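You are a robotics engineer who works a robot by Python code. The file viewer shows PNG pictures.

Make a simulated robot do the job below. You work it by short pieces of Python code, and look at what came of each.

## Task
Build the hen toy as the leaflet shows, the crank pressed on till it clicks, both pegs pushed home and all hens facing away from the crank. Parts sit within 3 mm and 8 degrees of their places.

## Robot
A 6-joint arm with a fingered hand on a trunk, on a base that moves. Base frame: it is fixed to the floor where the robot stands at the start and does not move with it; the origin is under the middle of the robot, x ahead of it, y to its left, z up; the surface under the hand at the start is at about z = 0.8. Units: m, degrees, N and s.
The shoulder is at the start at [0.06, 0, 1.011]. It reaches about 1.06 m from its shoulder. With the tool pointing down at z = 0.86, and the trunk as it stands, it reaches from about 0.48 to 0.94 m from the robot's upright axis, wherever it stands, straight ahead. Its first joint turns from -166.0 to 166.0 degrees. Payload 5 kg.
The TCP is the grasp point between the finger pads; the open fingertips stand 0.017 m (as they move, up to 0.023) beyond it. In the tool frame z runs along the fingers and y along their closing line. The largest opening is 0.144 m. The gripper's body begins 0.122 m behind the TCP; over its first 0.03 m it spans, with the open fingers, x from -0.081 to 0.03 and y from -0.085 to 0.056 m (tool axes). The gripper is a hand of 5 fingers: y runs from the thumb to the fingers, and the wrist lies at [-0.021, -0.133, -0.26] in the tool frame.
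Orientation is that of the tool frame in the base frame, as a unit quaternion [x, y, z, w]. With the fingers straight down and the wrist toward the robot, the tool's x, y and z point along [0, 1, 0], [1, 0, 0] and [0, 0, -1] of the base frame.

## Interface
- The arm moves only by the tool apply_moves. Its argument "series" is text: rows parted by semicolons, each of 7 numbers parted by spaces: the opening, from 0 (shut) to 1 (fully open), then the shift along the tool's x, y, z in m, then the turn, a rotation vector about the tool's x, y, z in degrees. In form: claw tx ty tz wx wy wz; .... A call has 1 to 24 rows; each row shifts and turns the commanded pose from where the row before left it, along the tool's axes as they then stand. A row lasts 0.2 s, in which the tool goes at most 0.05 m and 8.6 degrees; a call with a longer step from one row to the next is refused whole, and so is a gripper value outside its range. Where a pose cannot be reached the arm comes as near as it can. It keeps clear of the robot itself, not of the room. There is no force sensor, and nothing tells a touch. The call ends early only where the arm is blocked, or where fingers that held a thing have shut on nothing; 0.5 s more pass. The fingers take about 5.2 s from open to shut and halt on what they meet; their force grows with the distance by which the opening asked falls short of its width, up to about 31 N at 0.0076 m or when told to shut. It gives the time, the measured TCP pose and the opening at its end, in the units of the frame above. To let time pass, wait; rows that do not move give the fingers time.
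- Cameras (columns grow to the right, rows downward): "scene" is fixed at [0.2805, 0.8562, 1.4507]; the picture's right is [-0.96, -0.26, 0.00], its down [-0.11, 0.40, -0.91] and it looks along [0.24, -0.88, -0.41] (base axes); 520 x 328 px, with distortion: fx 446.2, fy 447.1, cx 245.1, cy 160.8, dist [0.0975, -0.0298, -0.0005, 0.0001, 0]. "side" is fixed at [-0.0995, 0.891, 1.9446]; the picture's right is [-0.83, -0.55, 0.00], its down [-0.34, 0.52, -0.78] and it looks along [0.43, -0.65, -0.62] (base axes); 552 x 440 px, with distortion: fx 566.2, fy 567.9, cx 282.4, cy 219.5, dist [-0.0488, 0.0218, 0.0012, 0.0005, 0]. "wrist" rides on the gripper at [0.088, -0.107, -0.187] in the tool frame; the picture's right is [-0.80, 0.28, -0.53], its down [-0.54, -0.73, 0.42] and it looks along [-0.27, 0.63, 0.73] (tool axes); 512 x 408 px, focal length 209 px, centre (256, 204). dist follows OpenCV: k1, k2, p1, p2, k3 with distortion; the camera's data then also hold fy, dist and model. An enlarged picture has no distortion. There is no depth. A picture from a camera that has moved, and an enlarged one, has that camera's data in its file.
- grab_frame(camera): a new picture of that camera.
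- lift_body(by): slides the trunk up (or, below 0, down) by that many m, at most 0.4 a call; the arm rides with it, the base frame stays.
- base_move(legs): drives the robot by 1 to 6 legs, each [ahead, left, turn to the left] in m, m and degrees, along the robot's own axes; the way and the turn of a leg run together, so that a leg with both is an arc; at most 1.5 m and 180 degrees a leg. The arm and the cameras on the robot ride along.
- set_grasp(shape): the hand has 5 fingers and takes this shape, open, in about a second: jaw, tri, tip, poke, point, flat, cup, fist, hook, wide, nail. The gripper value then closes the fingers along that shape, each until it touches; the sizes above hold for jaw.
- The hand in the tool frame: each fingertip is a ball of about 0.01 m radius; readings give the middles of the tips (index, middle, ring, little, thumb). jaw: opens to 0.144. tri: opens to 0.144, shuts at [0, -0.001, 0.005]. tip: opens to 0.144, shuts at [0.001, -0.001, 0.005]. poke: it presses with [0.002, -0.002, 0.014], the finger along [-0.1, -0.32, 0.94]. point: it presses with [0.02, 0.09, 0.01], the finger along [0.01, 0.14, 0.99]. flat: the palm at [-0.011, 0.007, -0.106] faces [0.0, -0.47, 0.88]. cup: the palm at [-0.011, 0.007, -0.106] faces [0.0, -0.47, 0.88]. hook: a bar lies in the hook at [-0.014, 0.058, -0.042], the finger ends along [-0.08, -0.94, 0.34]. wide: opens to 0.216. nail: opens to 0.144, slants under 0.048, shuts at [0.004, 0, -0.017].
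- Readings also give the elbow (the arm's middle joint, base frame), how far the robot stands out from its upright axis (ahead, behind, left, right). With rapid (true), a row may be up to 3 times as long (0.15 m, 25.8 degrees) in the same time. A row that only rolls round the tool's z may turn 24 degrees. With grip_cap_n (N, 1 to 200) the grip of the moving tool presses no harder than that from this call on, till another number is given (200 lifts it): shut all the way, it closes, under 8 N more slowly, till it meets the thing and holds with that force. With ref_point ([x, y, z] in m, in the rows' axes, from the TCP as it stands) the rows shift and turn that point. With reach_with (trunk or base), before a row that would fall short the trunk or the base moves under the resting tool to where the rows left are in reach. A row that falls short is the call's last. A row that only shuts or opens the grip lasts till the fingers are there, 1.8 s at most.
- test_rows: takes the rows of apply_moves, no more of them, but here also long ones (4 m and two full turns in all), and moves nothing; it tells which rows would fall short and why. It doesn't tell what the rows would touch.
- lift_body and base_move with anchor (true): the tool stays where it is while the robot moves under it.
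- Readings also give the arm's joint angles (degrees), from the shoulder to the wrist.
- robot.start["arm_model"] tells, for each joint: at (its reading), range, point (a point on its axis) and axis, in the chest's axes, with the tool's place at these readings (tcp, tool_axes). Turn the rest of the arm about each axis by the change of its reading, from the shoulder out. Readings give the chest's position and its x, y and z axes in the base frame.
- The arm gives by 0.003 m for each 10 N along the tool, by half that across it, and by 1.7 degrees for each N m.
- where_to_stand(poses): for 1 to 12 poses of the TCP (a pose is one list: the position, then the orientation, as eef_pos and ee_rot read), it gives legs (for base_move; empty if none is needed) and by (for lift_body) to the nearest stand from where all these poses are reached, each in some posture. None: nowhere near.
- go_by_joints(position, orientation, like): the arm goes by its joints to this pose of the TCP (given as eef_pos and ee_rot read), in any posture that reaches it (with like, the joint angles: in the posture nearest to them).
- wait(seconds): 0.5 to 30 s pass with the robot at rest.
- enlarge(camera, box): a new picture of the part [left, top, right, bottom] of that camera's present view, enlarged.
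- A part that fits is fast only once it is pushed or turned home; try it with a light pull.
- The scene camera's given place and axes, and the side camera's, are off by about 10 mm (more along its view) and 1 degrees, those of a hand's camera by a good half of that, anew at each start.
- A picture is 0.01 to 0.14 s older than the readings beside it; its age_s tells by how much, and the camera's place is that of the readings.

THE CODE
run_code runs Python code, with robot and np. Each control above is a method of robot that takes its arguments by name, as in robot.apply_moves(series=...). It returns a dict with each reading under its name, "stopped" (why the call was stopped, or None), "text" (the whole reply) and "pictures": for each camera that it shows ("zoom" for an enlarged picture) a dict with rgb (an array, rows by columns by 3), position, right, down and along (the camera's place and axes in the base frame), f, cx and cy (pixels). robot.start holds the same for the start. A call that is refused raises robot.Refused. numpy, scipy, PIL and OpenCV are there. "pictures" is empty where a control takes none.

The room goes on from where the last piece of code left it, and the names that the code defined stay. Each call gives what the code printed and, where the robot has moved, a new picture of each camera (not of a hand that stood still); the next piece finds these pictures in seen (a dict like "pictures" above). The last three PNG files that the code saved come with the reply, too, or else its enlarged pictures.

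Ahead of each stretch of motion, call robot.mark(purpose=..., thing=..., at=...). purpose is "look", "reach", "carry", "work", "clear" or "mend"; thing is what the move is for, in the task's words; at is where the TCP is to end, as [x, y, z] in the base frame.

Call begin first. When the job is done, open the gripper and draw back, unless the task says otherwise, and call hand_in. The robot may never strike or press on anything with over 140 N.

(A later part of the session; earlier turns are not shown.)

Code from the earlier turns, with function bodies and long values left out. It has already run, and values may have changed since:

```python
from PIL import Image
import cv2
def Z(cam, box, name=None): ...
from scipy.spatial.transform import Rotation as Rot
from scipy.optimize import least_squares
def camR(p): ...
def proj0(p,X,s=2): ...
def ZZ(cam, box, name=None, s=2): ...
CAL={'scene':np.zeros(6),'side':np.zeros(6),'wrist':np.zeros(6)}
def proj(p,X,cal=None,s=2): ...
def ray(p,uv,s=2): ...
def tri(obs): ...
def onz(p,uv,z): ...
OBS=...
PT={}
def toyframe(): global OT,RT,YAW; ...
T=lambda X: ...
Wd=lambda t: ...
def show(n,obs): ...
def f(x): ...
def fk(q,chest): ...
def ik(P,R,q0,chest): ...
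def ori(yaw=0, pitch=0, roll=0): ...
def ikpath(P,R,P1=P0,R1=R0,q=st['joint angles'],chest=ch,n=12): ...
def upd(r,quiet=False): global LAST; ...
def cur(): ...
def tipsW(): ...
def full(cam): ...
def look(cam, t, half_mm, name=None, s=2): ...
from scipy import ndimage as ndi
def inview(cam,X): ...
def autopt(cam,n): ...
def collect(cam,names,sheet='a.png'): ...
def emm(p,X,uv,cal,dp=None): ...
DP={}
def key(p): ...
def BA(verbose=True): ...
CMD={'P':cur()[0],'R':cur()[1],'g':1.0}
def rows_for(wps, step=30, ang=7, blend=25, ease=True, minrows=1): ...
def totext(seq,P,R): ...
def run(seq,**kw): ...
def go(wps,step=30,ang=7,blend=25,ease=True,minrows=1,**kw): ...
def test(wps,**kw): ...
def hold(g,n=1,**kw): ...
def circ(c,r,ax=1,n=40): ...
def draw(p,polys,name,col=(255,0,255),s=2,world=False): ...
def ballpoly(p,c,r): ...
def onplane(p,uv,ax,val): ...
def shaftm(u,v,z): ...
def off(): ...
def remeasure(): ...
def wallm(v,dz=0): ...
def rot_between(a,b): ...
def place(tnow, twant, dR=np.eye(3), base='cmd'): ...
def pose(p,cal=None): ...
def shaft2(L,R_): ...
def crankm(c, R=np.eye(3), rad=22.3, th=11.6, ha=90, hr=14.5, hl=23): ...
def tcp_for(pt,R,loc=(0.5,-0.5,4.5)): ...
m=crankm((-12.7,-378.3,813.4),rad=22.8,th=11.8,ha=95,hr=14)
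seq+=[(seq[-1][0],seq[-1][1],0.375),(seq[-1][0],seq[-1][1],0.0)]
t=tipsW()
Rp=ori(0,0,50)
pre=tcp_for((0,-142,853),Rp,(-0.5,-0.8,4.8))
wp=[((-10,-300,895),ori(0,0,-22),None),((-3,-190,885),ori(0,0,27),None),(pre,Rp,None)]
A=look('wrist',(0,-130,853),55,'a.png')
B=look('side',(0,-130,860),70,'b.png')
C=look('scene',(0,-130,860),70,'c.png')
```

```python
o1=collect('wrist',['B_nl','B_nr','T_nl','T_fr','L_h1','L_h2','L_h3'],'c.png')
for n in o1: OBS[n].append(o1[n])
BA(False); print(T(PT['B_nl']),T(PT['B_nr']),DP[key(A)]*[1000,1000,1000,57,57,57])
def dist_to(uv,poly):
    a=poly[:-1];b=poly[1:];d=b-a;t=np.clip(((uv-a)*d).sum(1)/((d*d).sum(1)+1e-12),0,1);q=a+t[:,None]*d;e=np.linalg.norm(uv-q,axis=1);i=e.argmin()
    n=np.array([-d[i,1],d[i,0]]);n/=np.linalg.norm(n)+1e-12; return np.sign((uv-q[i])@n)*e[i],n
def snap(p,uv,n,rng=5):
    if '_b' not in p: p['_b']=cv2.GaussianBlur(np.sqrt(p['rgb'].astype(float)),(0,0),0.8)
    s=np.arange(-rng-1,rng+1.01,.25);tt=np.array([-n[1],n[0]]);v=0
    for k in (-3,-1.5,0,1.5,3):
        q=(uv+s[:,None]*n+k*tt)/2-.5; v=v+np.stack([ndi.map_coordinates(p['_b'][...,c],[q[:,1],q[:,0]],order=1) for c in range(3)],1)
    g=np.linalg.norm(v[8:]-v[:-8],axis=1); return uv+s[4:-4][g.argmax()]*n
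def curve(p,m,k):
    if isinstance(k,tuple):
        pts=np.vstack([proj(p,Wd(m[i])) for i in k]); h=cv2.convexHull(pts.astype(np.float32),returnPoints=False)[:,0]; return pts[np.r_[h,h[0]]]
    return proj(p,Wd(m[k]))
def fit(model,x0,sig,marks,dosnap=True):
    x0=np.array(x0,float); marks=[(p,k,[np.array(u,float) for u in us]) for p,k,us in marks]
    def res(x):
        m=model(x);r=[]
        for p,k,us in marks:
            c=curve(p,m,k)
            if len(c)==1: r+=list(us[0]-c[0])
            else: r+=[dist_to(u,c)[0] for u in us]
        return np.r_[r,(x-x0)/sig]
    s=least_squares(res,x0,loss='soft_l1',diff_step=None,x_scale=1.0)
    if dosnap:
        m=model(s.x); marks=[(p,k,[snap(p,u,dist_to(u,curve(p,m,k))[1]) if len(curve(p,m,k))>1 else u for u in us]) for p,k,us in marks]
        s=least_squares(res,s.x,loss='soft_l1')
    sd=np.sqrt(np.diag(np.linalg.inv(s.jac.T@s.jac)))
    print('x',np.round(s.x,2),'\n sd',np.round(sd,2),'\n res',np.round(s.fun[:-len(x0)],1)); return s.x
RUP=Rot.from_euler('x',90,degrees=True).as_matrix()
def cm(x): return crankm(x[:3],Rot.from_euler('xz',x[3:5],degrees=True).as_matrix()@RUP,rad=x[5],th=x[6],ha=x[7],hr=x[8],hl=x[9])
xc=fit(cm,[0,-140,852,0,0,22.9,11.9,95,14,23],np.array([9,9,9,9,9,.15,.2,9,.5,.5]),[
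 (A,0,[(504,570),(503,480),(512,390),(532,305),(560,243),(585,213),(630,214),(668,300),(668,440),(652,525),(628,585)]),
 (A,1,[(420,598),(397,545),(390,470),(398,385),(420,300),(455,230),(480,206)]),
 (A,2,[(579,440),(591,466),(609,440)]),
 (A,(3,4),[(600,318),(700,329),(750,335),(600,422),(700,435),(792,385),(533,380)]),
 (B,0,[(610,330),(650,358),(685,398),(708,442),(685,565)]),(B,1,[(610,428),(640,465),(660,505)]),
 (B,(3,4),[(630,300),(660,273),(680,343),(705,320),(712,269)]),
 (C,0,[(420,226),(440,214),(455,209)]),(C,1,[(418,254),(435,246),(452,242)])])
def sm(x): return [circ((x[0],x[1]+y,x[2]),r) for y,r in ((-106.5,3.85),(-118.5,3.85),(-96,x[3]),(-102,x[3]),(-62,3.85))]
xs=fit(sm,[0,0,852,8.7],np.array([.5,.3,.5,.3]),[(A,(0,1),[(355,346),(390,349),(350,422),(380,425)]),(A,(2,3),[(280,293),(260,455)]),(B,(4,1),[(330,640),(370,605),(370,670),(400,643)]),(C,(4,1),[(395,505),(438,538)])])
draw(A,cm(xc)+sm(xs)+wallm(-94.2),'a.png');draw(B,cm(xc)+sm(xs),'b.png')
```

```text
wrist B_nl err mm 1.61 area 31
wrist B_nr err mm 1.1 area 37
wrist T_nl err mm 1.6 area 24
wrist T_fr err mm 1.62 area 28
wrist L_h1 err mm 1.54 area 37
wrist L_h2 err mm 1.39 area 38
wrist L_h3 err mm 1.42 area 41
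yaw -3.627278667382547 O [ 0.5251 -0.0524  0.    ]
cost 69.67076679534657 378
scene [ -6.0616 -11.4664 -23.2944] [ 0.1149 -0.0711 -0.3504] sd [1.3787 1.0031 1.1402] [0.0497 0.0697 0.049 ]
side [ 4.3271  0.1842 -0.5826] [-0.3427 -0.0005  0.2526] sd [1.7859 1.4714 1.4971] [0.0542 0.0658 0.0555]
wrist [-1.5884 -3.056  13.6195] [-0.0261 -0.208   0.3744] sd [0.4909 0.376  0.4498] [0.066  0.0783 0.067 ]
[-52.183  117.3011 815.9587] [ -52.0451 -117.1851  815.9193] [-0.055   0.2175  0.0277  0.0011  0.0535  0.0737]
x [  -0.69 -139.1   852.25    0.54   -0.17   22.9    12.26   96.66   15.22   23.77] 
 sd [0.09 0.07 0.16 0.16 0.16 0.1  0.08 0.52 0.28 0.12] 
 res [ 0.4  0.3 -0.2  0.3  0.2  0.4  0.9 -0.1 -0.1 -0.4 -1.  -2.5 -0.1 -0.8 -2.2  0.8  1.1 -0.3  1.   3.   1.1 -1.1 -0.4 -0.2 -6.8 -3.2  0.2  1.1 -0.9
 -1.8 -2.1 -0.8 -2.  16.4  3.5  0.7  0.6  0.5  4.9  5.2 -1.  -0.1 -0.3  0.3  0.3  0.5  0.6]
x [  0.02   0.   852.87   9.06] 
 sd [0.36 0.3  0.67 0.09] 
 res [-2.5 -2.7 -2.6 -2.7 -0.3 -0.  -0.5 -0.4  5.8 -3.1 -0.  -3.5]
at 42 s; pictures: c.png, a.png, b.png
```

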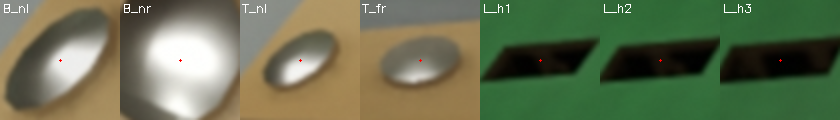

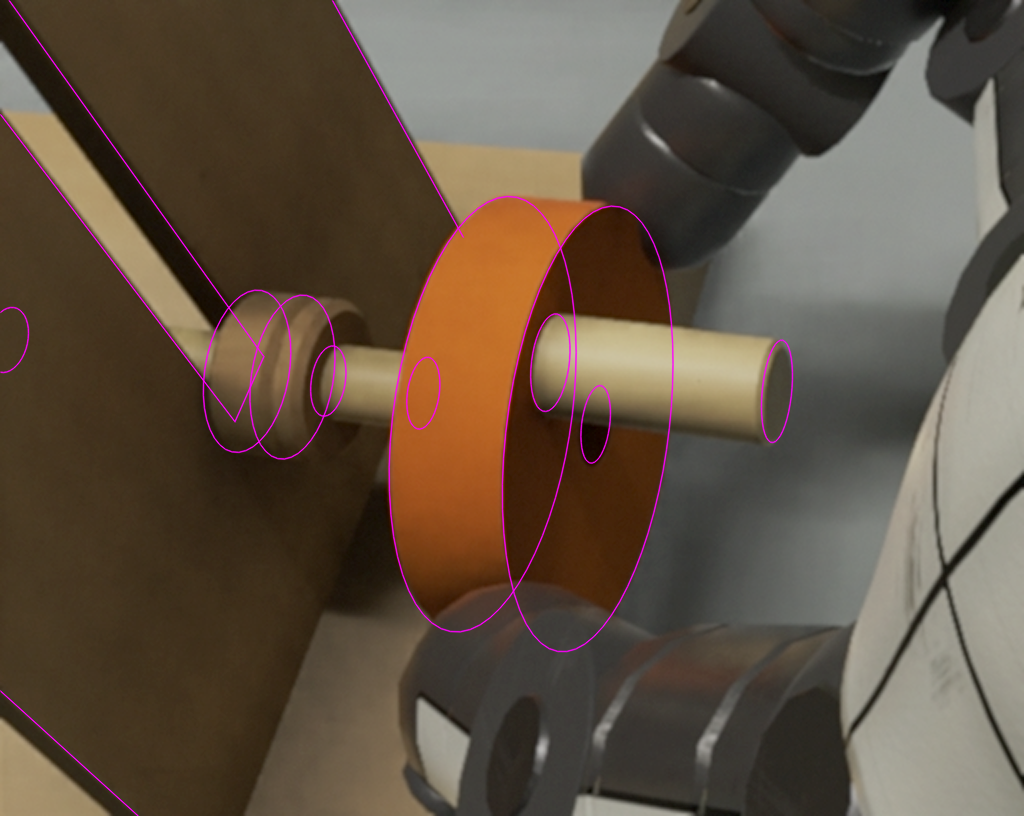

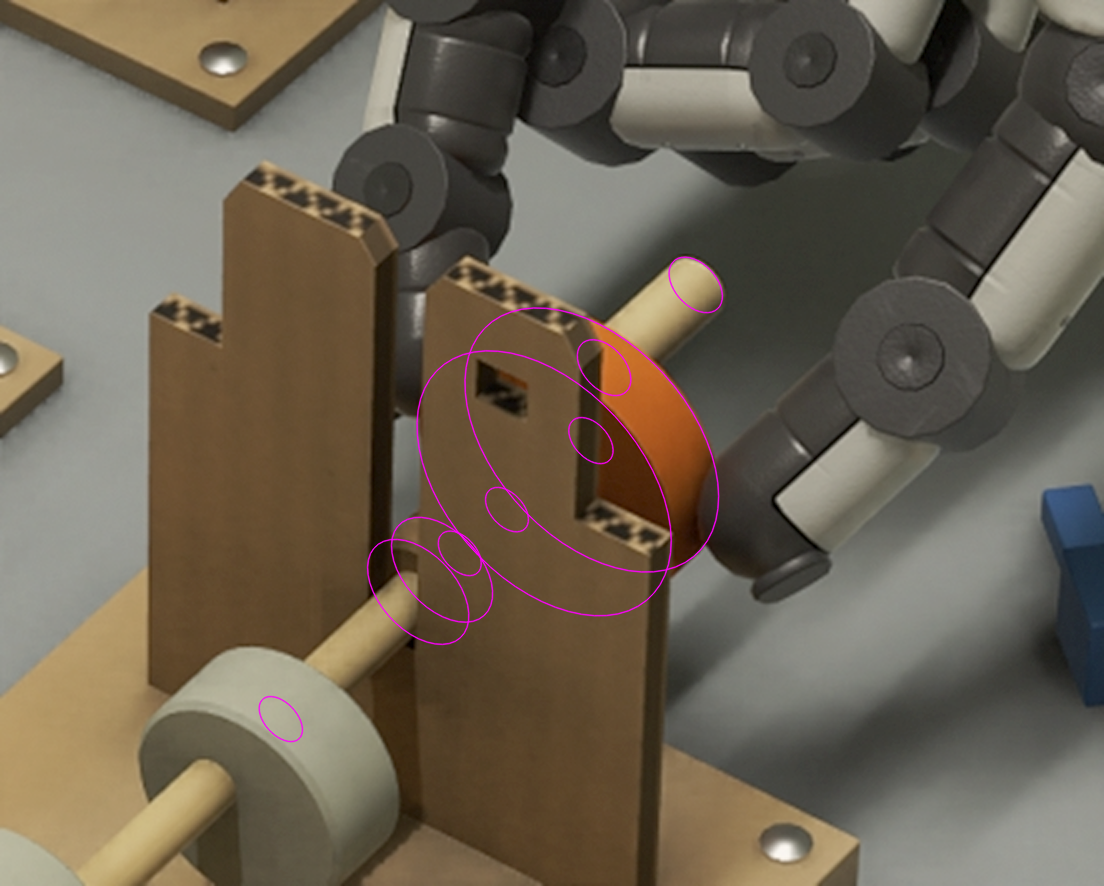

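```python
def fixpose(names,sheet=None):
    import io,contextlib
    with contextlib.redirect_stdout(io.StringIO()): o=collect('wrist',names,sheet)
    if not o: print('no landmarks'); return
    def res(d):
        r=[]
        for n,(p,uv) in o.items():
            e,s=emm(p,PT[n],uv,CAL,d); r+=list(e/s)
        return np.r_[r,d[:3]/0.0006,d[3:]/0.002]
    s=least_squares(res,np.zeros(6),x_scale=1e-3,loss='soft_l1'); p=list(o.values())[0][0]; DP[key(p)]=s.x
    print('pose fix',list(o),np.round(s.x*[1000,1000,1000,57,57,57],2),'res',np.round(s.fun[:-6],1))
def carry(p0,p1,pts):
    # toy points fixed to the wrist camera in picture p0, as they stand in picture p1
    o0,R0_=pose(p0);o1_,R1_=pose(p1); return T(((Wd(pts)-o0)@R0_)@R1_.T+o1_)
AC=A; MC=cm(xc); AX=np.array([MC[0][:-1].mean(0),MC[1][:-1].mean(0)])
LM=['B_nl','B_nr','T_nl','T_fr','L_h1','L_h2','L_h3']
def crankcheck():
    global A,B
    fixpose(LM); A=look('wrist',(0,-125,853),55); B=look('side',(0,-125,860),70)
    print('held crank faces',np.round(carry(AC,A,AX),2)); m=[carry(AC,A,q) for q in MC]; draw(A,m,'a.png'); draw(B,m,'b.png')
robot.mark(purpose='work',thing='crank',at=Wd(T(CMD['P'])+[0.6,21,0.3]).tolist())
go([(T(CMD['P'])+[0.6,6,0.3],None,None)],step=2)
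crankcheck()
```

```text
t 43.0 stopped None TCP [   1.2 -137.1  856.3] ypr [ 0.1  0.1 50. ] gap 0.0368 q [51.8, 12.2, 0.0, 103.1, 31.3, 96.0, -79.6] chest 0.8114
  tips [[0.6, 29.0, 6.4], [-12.1, -2.6, -83.2], [-34.6, -6.2, -93.2], [-52.1, -8.2, -99.5], [-0.4, -32.0, 3.9]]
  off cmd [-0.   1.8 -0.5] [ 0.04 -0.02 -0.11]
pose fix ['B_nl', 'B_nr', 'T_nl', 'T_fr', 'L_h1', 'L_h2', 'L_h3'] [ 0.08  0.25 -0.98 -0.02  0.1   0.04] res [ 0.6  1.1 -0.6 -0.8 -0.5 -0.1  0.1  1.1 -0.2 -0.   0.2 -0.3  0.4 -0.3]
held crank faces [[  -0.1  -132.6   852.97]
 [  -0.07 -120.34  853.08]]
at 43 s; pictures: scene, wrist, side, a.png, b.png
```

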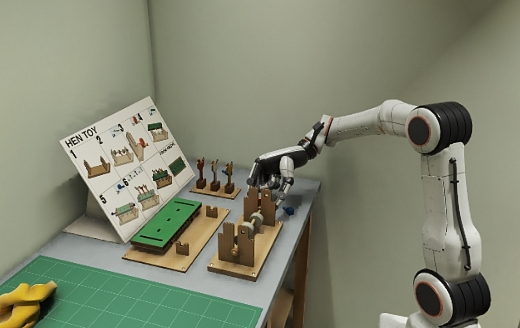

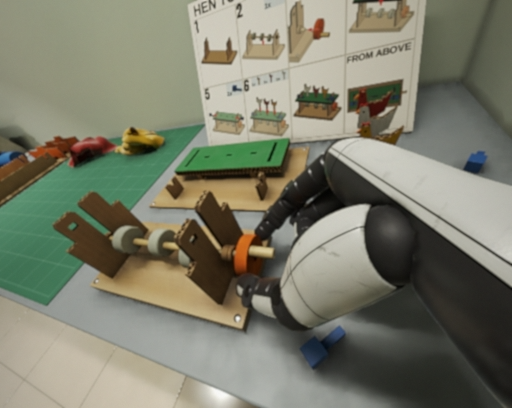

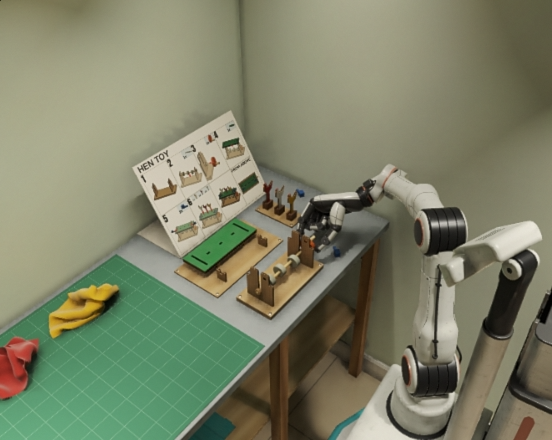

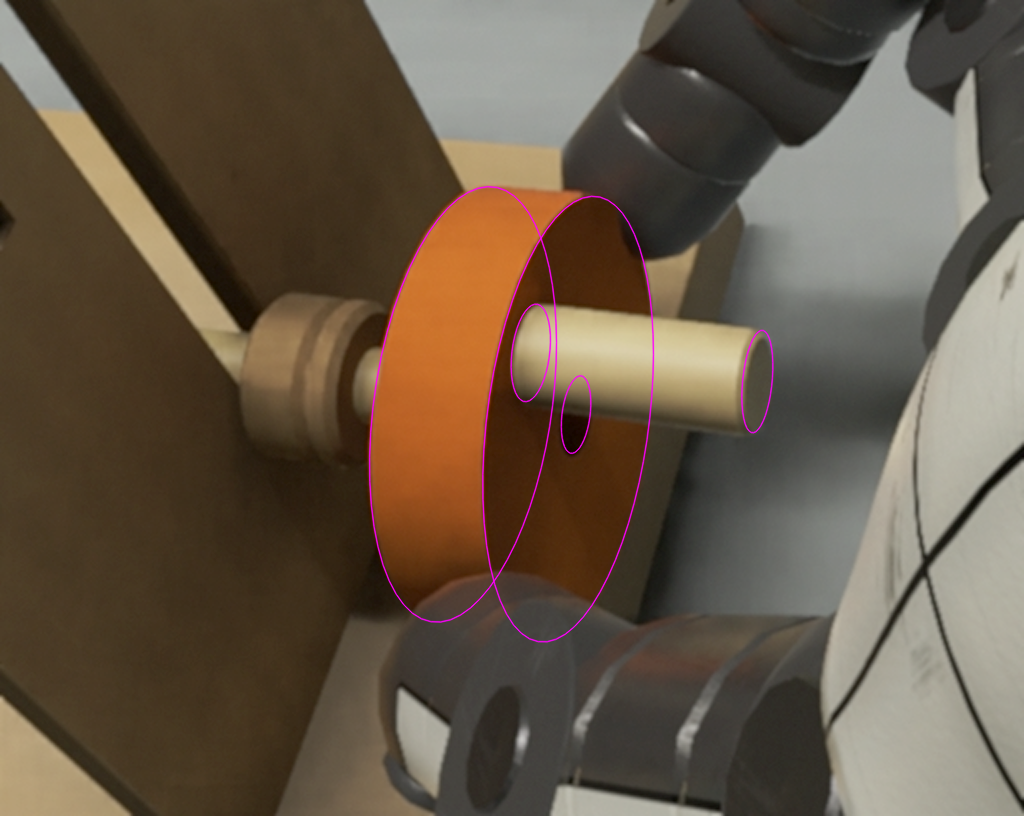

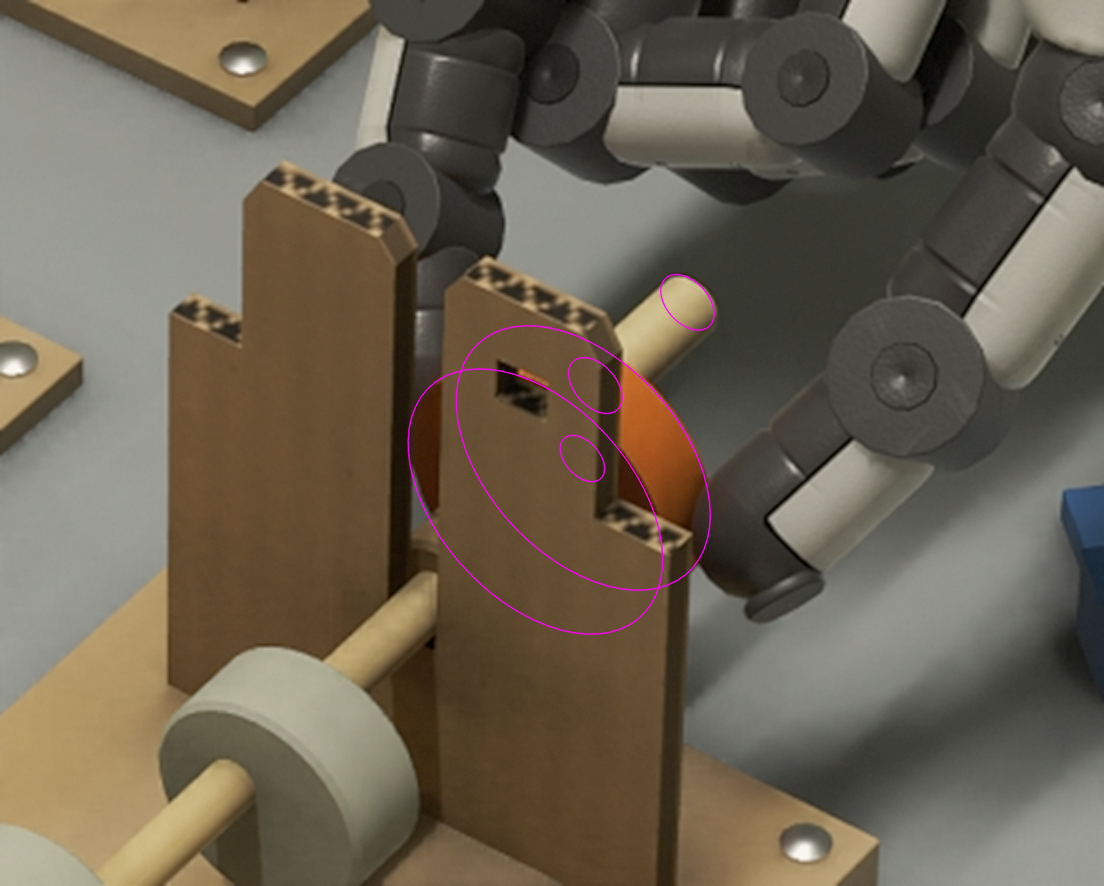

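```python
c=T(CMD['P'])
go([(c+[0,1,-0.45],None,None),(c+[0,8,-0.45],None,None)],step=1.6,blend=0.5)
crankcheck()
```

```text
t 44.7 stopped None TCP [   0.8 -129.6  856.1] ypr [ 0.   0.  49.8] gap 0.0368 q [51.2, 11.5, 0.0, 104.2, 31.8, 95.2, -79.3] chest 0.8114
  tips [[0.6, 29.0, 6.4], [-12.1, -2.6, -83.2], [-34.6, -6.2, -93.2], [-52.1, -8.2, -99.5], [-0.4, -32.0, 3.9]]
  off cmd [-0.5  1.3 -0.2] [ 0.   -0.21 -0.04]
pose fix ['B_nl', 'B_nr', 'T_nl', 'T_fr', 'L_h1', 'L_h2', 'L_h3'] [-0.06  0.57  0.51  0.   -0.03  0.12] res [ 0.2  1.6 -0.9 -1.3 -0.3  0.2  0.5  0.4  0.1 -0.   0.1 -0.3  0.  -0.4]
held crank faces [[  -0.2  -125.73  851.96]
 [  -0.17 -113.47  852.08]]
at 45 s; pictures: scene, wrist, side, a.png, b.png
```

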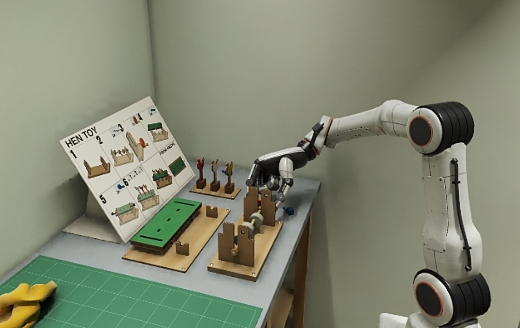

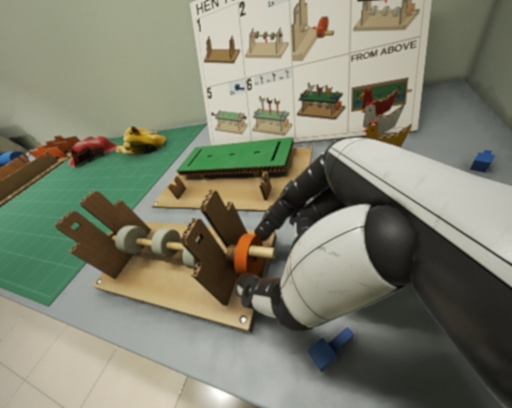

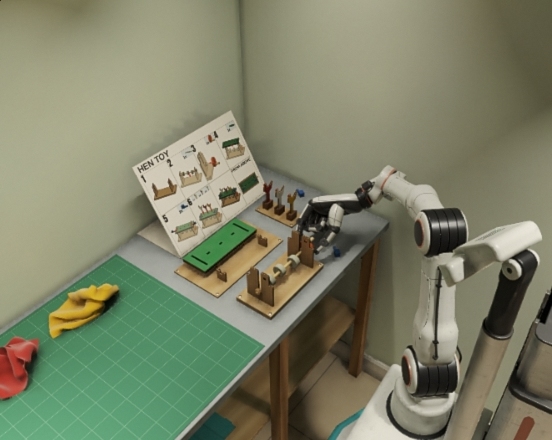

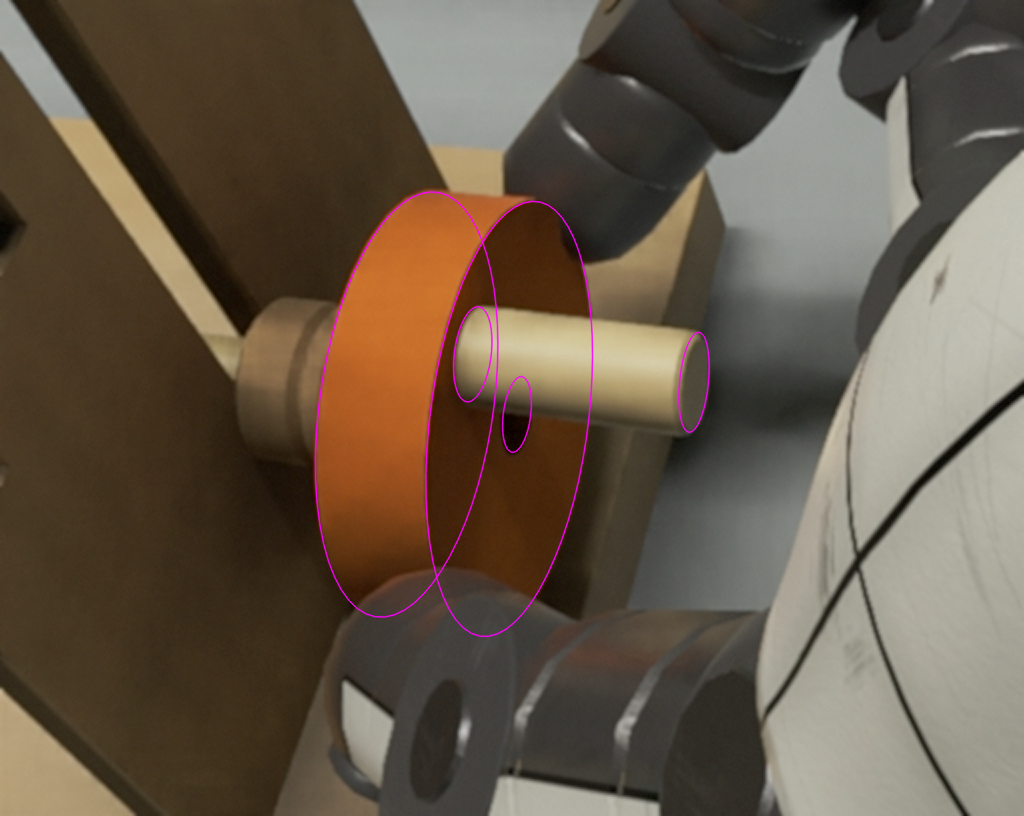

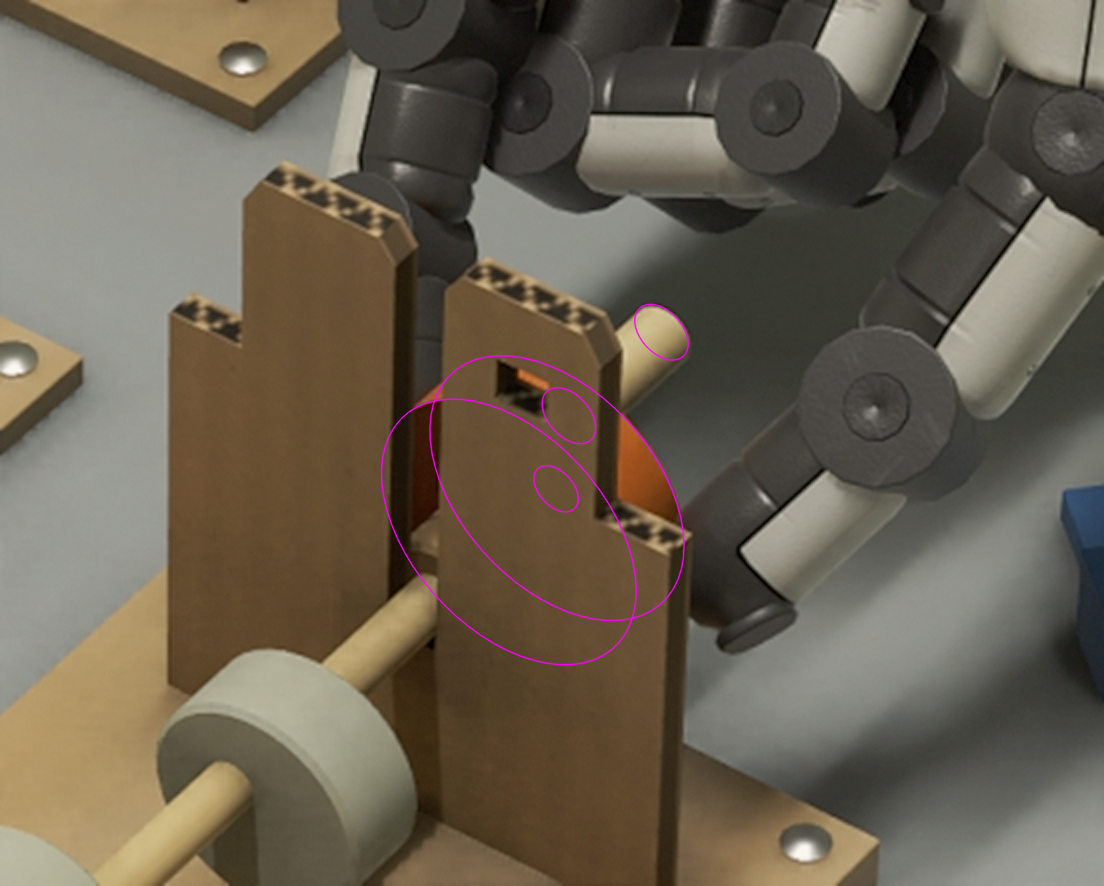

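```python
c=T(CMD['P'])
go([(c+[0.1,10,-0.3],None,None)],step=1.6)
crankcheck()
```

```text
t 46.6 stopped None TCP [   0.5 -123.2  855.3] ypr [ 0.   0.  49.8] gap 0.0375 q [50.6, 10.5, 0.0, 105.4, 32.4, 94.4, -78.9] chest 0.8114
  tips [[0.0, 28.9, 5.7], [-12.1, -2.6, -83.2], [-34.6, -6.2, -93.2], [-52.1, -8.2, -99.5], [-1.2, -30.7, 4.7]]
  off cmd [-0.9 -2.3 -0.7] [ 0.   -0.21 -0.04]
pose fix ['B_nl', 'B_nr', 'T_nl', 'T_fr', 'L_h1', 'L_h2', 'L_h3'] [ 0.12  1.29 -0.03  0.02  0.03  0.02] res [ 0.3  0.9 -1.1 -1.3 -0.4  0.2  0.5  0.7 -0.2 -0.   0.3 -0.5  0.1 -0.2]
held crank faces [[  -0.76 -118.22  852.4 ]
 [  -0.72 -105.96  852.51]]
at 47 s; pictures: scene, wrist, side, a.png, b.png
```

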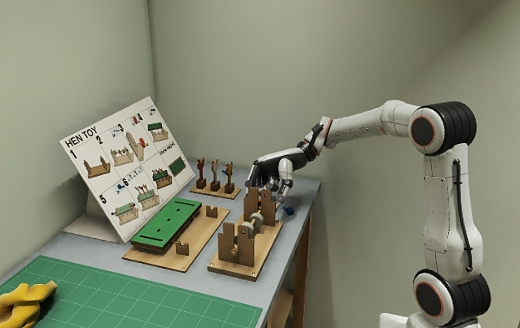

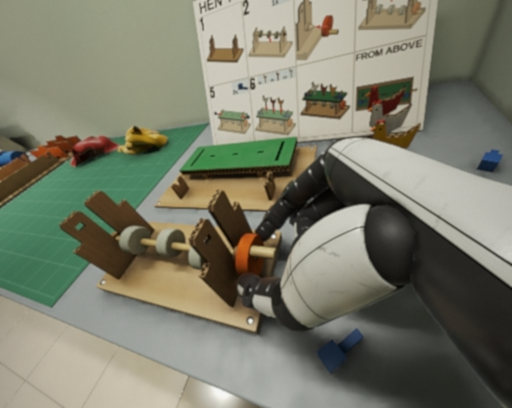

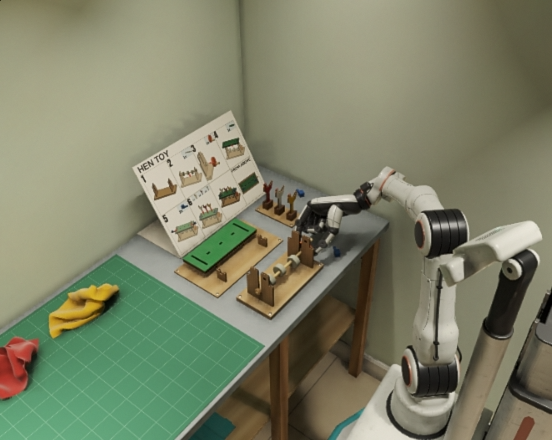

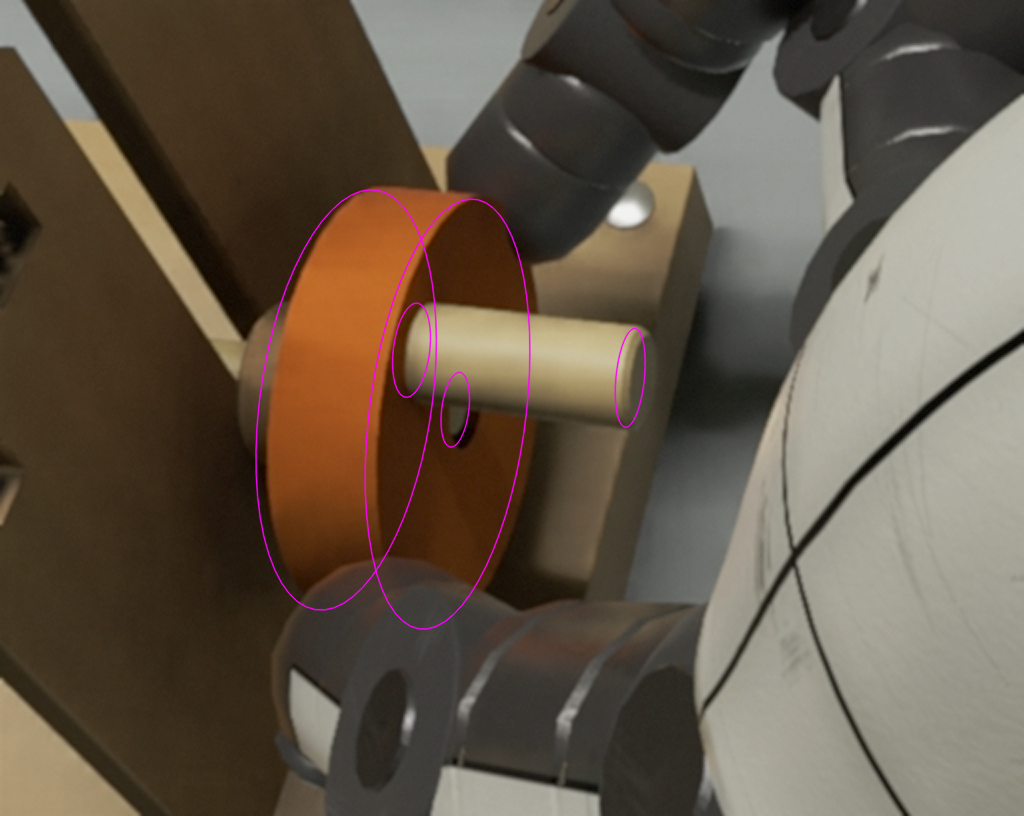

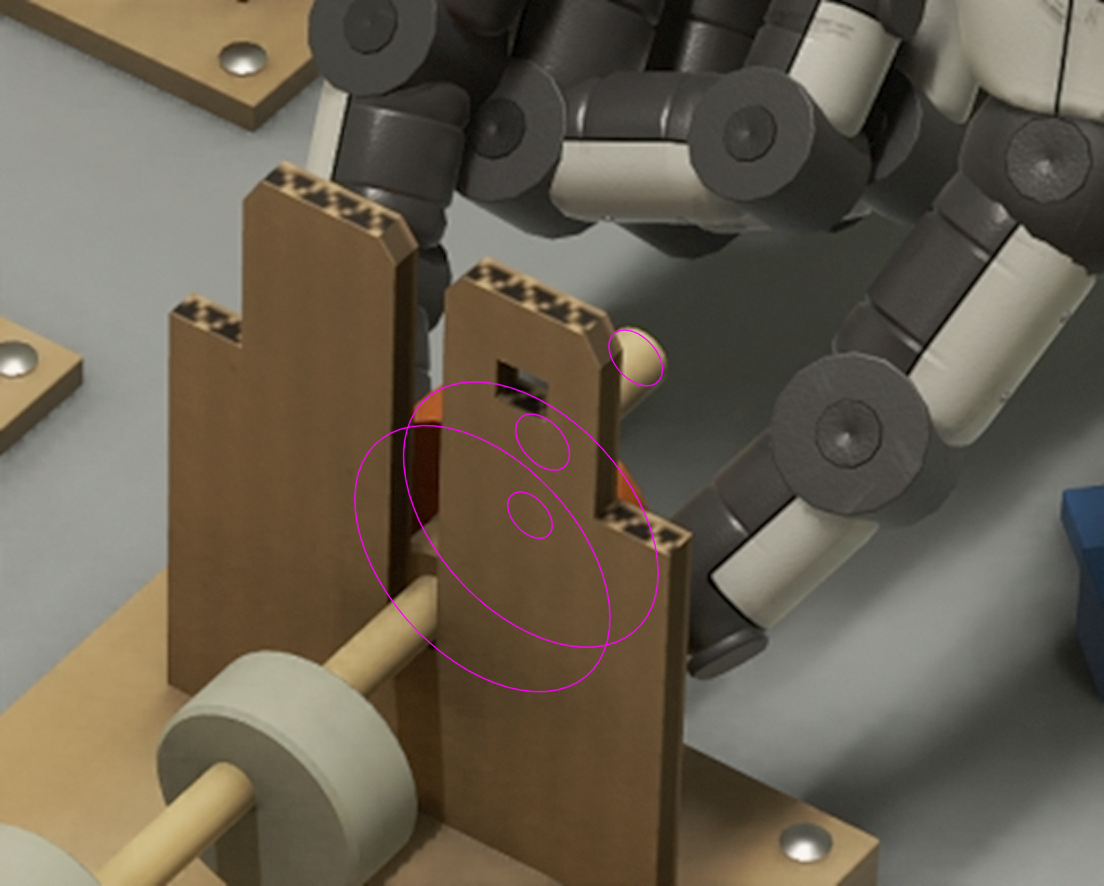

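```python
def autofit(model,x0,sig,specs,rng=(14,6,4)):
    # specs: (picture, curve index, indices of the curve's vertices that are visible)
    x=np.array(x0,float)
    import io,contextlib
    for j,rg in enumerate(rng):
        m=model(x);marks=[]
        for p,k,idx in specs:
            c=curve(p,m,k); marks.append((p,k,[snap(p,(c[i]+c[i+1])/2,dist_to((c[i]+c[i+1])/2,c)[1],rg) for i in idx]))
        with contextlib.redirect_stdout(io.StringIO()) as f: x=fit(model,x,sig,marks,False)
    print(f.getvalue()); return x
cm5=lambda x:cm(np.r_[x,xc[5:]])
def crankpos(v0):
    return autofit(cm5,[0,v0,852.4,0,0],np.array([.5,5,.3,2,2]),[(A,0,range(10,28,2)),(A,1,range(12,28,2)),(A,0,range(42,54,2))])
x1=crankpos(-119.3)
H1=look('wrist',(0,-116,853),10,'c.png')
c=T(CMD['P'])
go([(c+[0.3,4,-0.6],None,None)],step=1.0,grip_cap_n=31)
crankcheck(); x2=crankpos(-118.8)
H2=look('wrist',(0,-116,853),10,'b.png')
```

```text
x [  -0.61 -119.61  852.77    0.09    0.08] 
 sd [0.22 0.17 0.34 0.13 0.32] 
 res [-0.4 -0.3 -0.1 -0.3 -0.   0.3 -0.9  0.3 -1.7  0.8  0.7  0.2 -1.4  0.5  1.3  0.7 -0.1  0.  -0.1  0.3  0.3 -3.8  1.5]

t 48.0 stopped None TCP [   0.1 -122.3  856.5] ypr [-0.1 -0.1 49.9] gap 0.0361 q [50.5, 10.3, 0.0, 105.6, 32.5, 94.2, -78.8] chest 0.8114
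  tips [[-0.9, 27.5, 4.5], [-12.1, -2.6, -83.2], [-35.8, -6.8, -93.8], [-52.1, -8.2, -99.5], [-2.5, -31.0, 3.8]]
  off cmd [-1.6 -5.5  1.1] [ 0.01 -0.14  0.14]
pose fix ['B_nl', 'B_nr', 'T_nl', 'T_fr', 'L_h1', 'L_h2', 'L_h3'] [-0.22  0.88  0.44  0.04  0.01  0.07] res [ 0.1  1.4 -1.  -0.9 -0.2  0.2  0.4  0.4  0.2 -0.2 -0.  -0.1  0.1 -0.5]
held crank faces [[  -0.66 -117.08  852.47]
 [  -0.62 -104.83  852.56]]
x [  -0.75 -119.47  852.4     0.45    0.73] 
 sd [0.21 0.13 0.28 0.13 0.29] 
 res [-0.2 -0.5 -0.2 -0.5 -0.2  0.   0.3  0.8 -0.5  1.2  0.7 -0.  -2.5  0.5  1.2  0.2 -1.1 -0.3  0.   0.8  1.3 -0.2 -2.7]
at 48 s; pictures: scene, wrist, side, c.png, a.png, b.png
```

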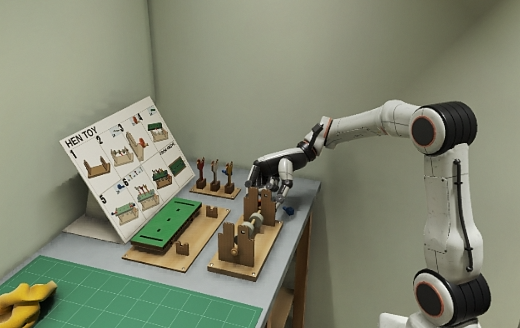

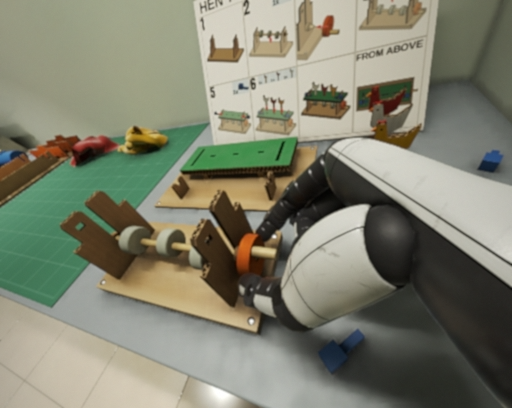

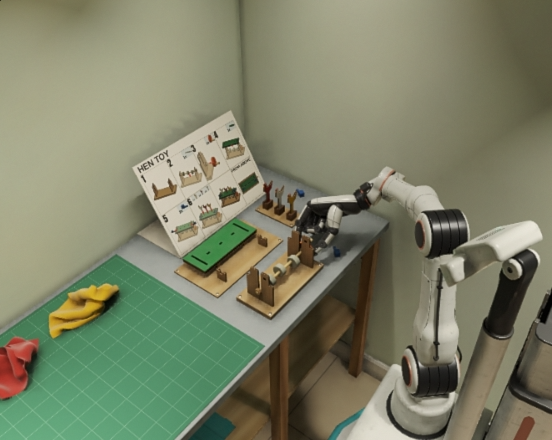

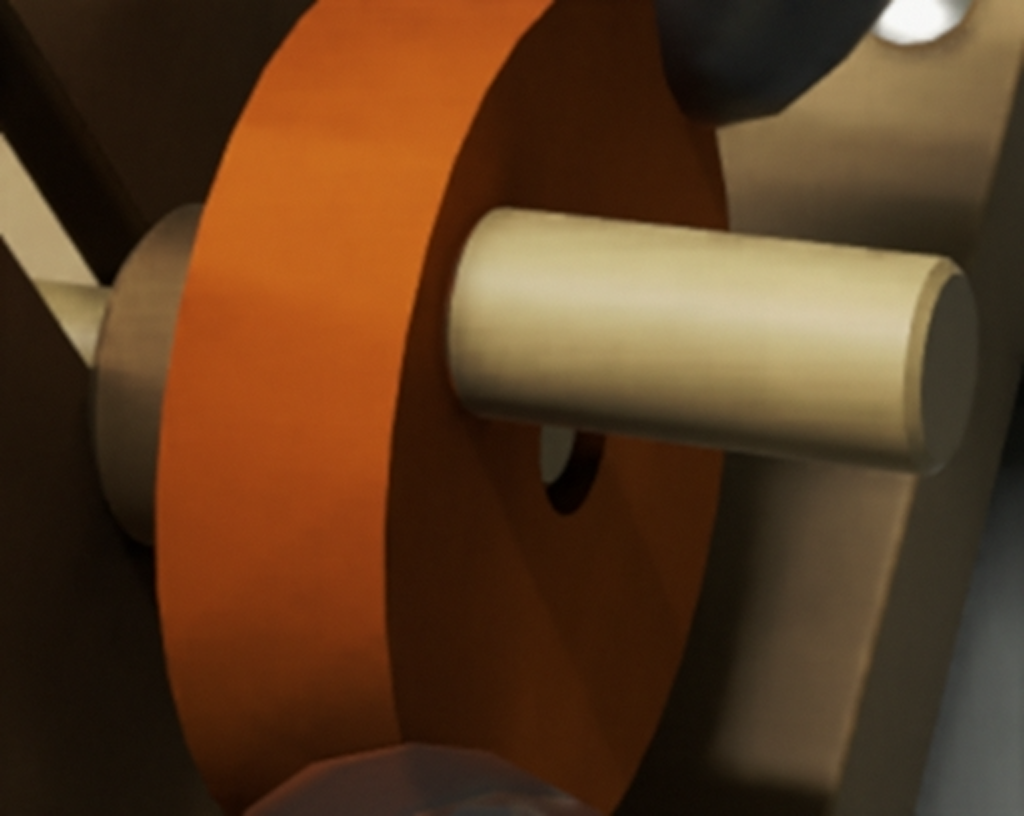

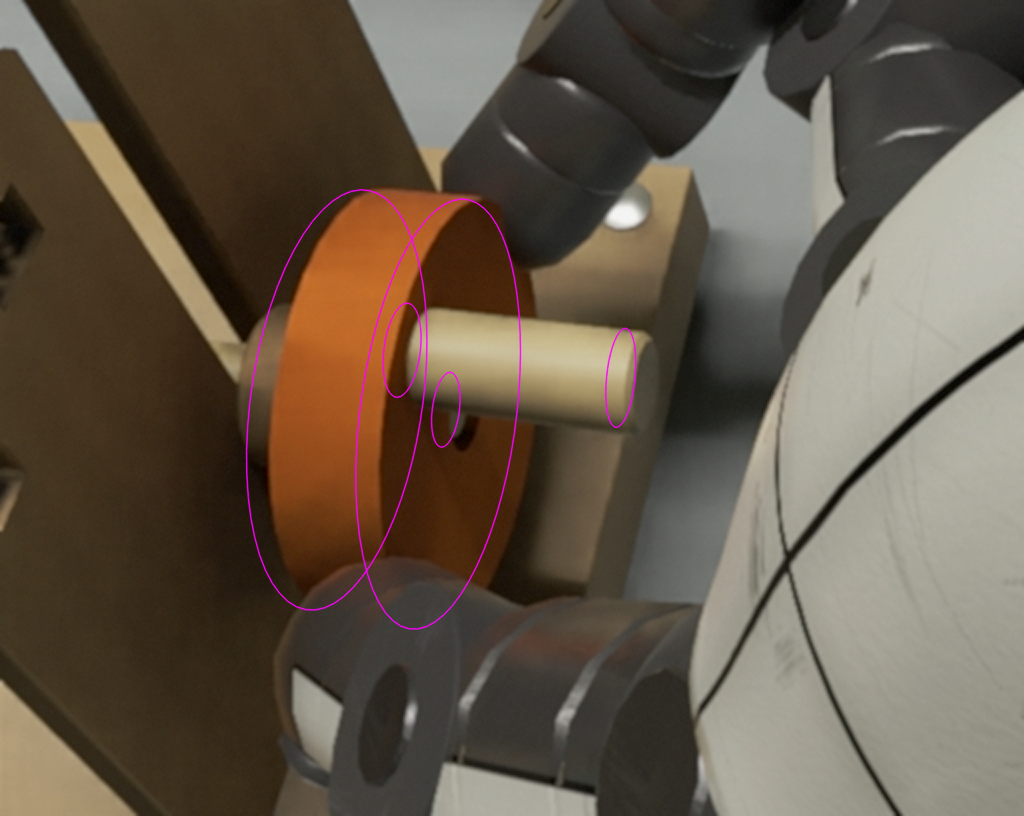

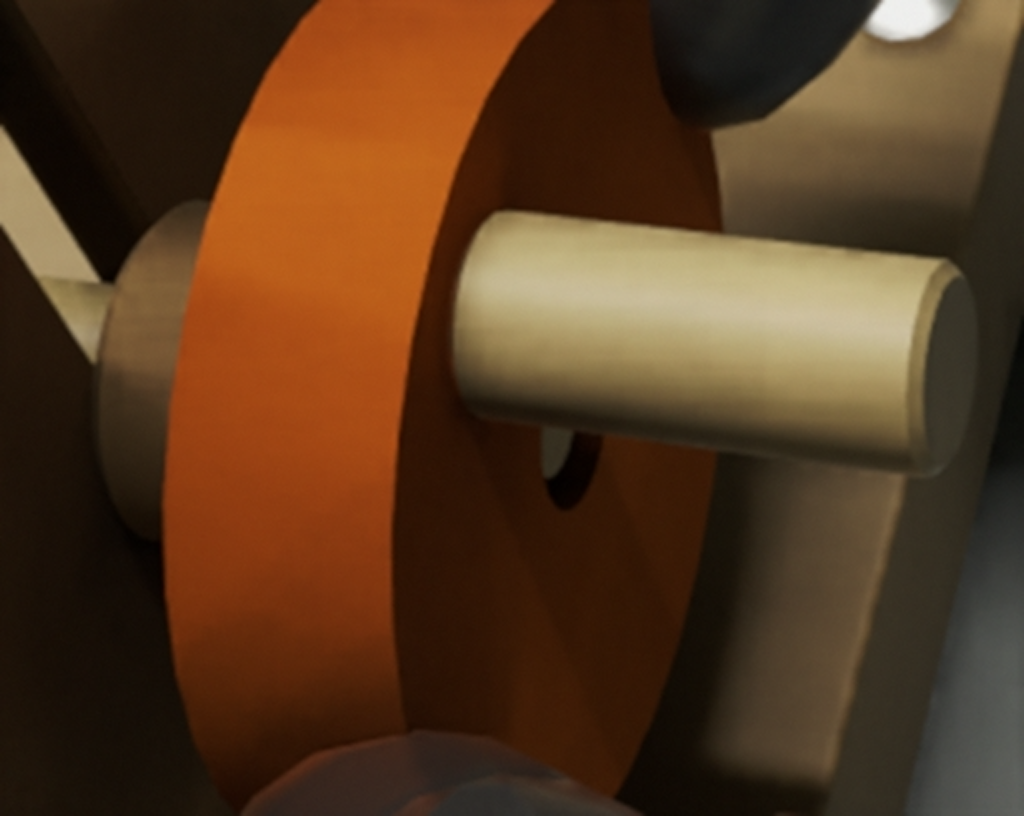

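```python
L0=look('side',(0,100,853),30)
def shift_of(p0,p1,t,half=14):
    uv=proj(p0,Wd(t),s=1)[0]; x,y=int(uv[0]),int(uv[1])
    a=cv2.resize(p0['rgb'][y-half:y+half,x-half:x+half],None,fx=4,fy=4,interpolation=cv2.INTER_CUBIC); b=cv2.resize(p1['rgb'][y-half-20:y+half+20,x-half-20:x+half+20],None,fx=4,fy=4,interpolation=cv2.INTER_CUBIC)
    r=cv2.matchTemplate(b,a,cv2.TM_CCOEFF_NORMED); _,mx,_,l=cv2.minMaxLoc(r); d=np.array(l)/4-20
    e=proj(p0,Wd(np.array(t)+[0,1,0]),s=1)[0]-uv; return d@e/(e@e),mx
print('shift since before pressing',onplane(L0,(0,0),2,852)[1]*0)
c=T(CMD['P'])
robot.mark(purpose='work',thing='crank',at=Wd(c+[0,-10.5,0.8]).tolist())
go([(c+[0,-10.5,0.8],None,None)],step=1.8)
crankcheck(); x3=crankpos(-121)
L1=look('side',(0,100,853),30); print('shaft shift v',shift_of(L0,L1,(0,104,852.5)))
H3=look('wrist',(0,-118,853),10,'b.png')
Image.fromarray(np.hstack([L0['rgb'],L1['rgb']])).save('c.png')
```

```text
shift since before pressing 0.0
t 49.7 stopped None TCP [  -0.5 -124.4  856.5] ypr [ 0.4 -0.1 50. ] gap 0.0358 q [50.8, 11.1, 0.0, 104.7, 32.0, 95.1, -79.3] chest 0.8121
  tips [[0.6, 28.1, 4.9], [-12.1, -2.6, -83.2], [-35.8, -6.8, -93.8], [-52.1, -8.2, -99.5], [-1.3, -30.6, 4.1]]
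  off cmd [-2.1  3.   0.3] [ 0.33  0.05 -0.16]
pose fix ['B_nl', 'B_nr', 'T_nl', 'T_fr', 'L_h1', 'L_h2', 'L_h3'] [ 0.44  0.82  0.55  0.03 -0.03  0.03] res [-0.1  1.3 -0.8 -1.6  0.1  0.1  0.2  0.5  0.   0.1  0.1 -0.3  0.2 -0.6]
held crank faces [[  -0.43 -120.53  852.1 ]
 [  -0.46 -108.28  852.23]]
x [  -0.76 -121.4   852.22    1.39    0.42] 
 sd [0.21 0.14 0.27 0.13 0.28] 
 res [-0.5 -0.5 -0.  -0.2 -0.2  0.6  0.7  0.8 -0.9  0.8  0.8 -0.1 -1.6 -0.3  1.  -0.1 -0.8 -0.3  0.1  0.8  1.1 -1.4 -0.7]

shaft shift v (np.float64(-3.54514726924416), 0.9817995429039001)
at 50 s; pictures: scene, wrist, side, a.png, b.png, c.png
```

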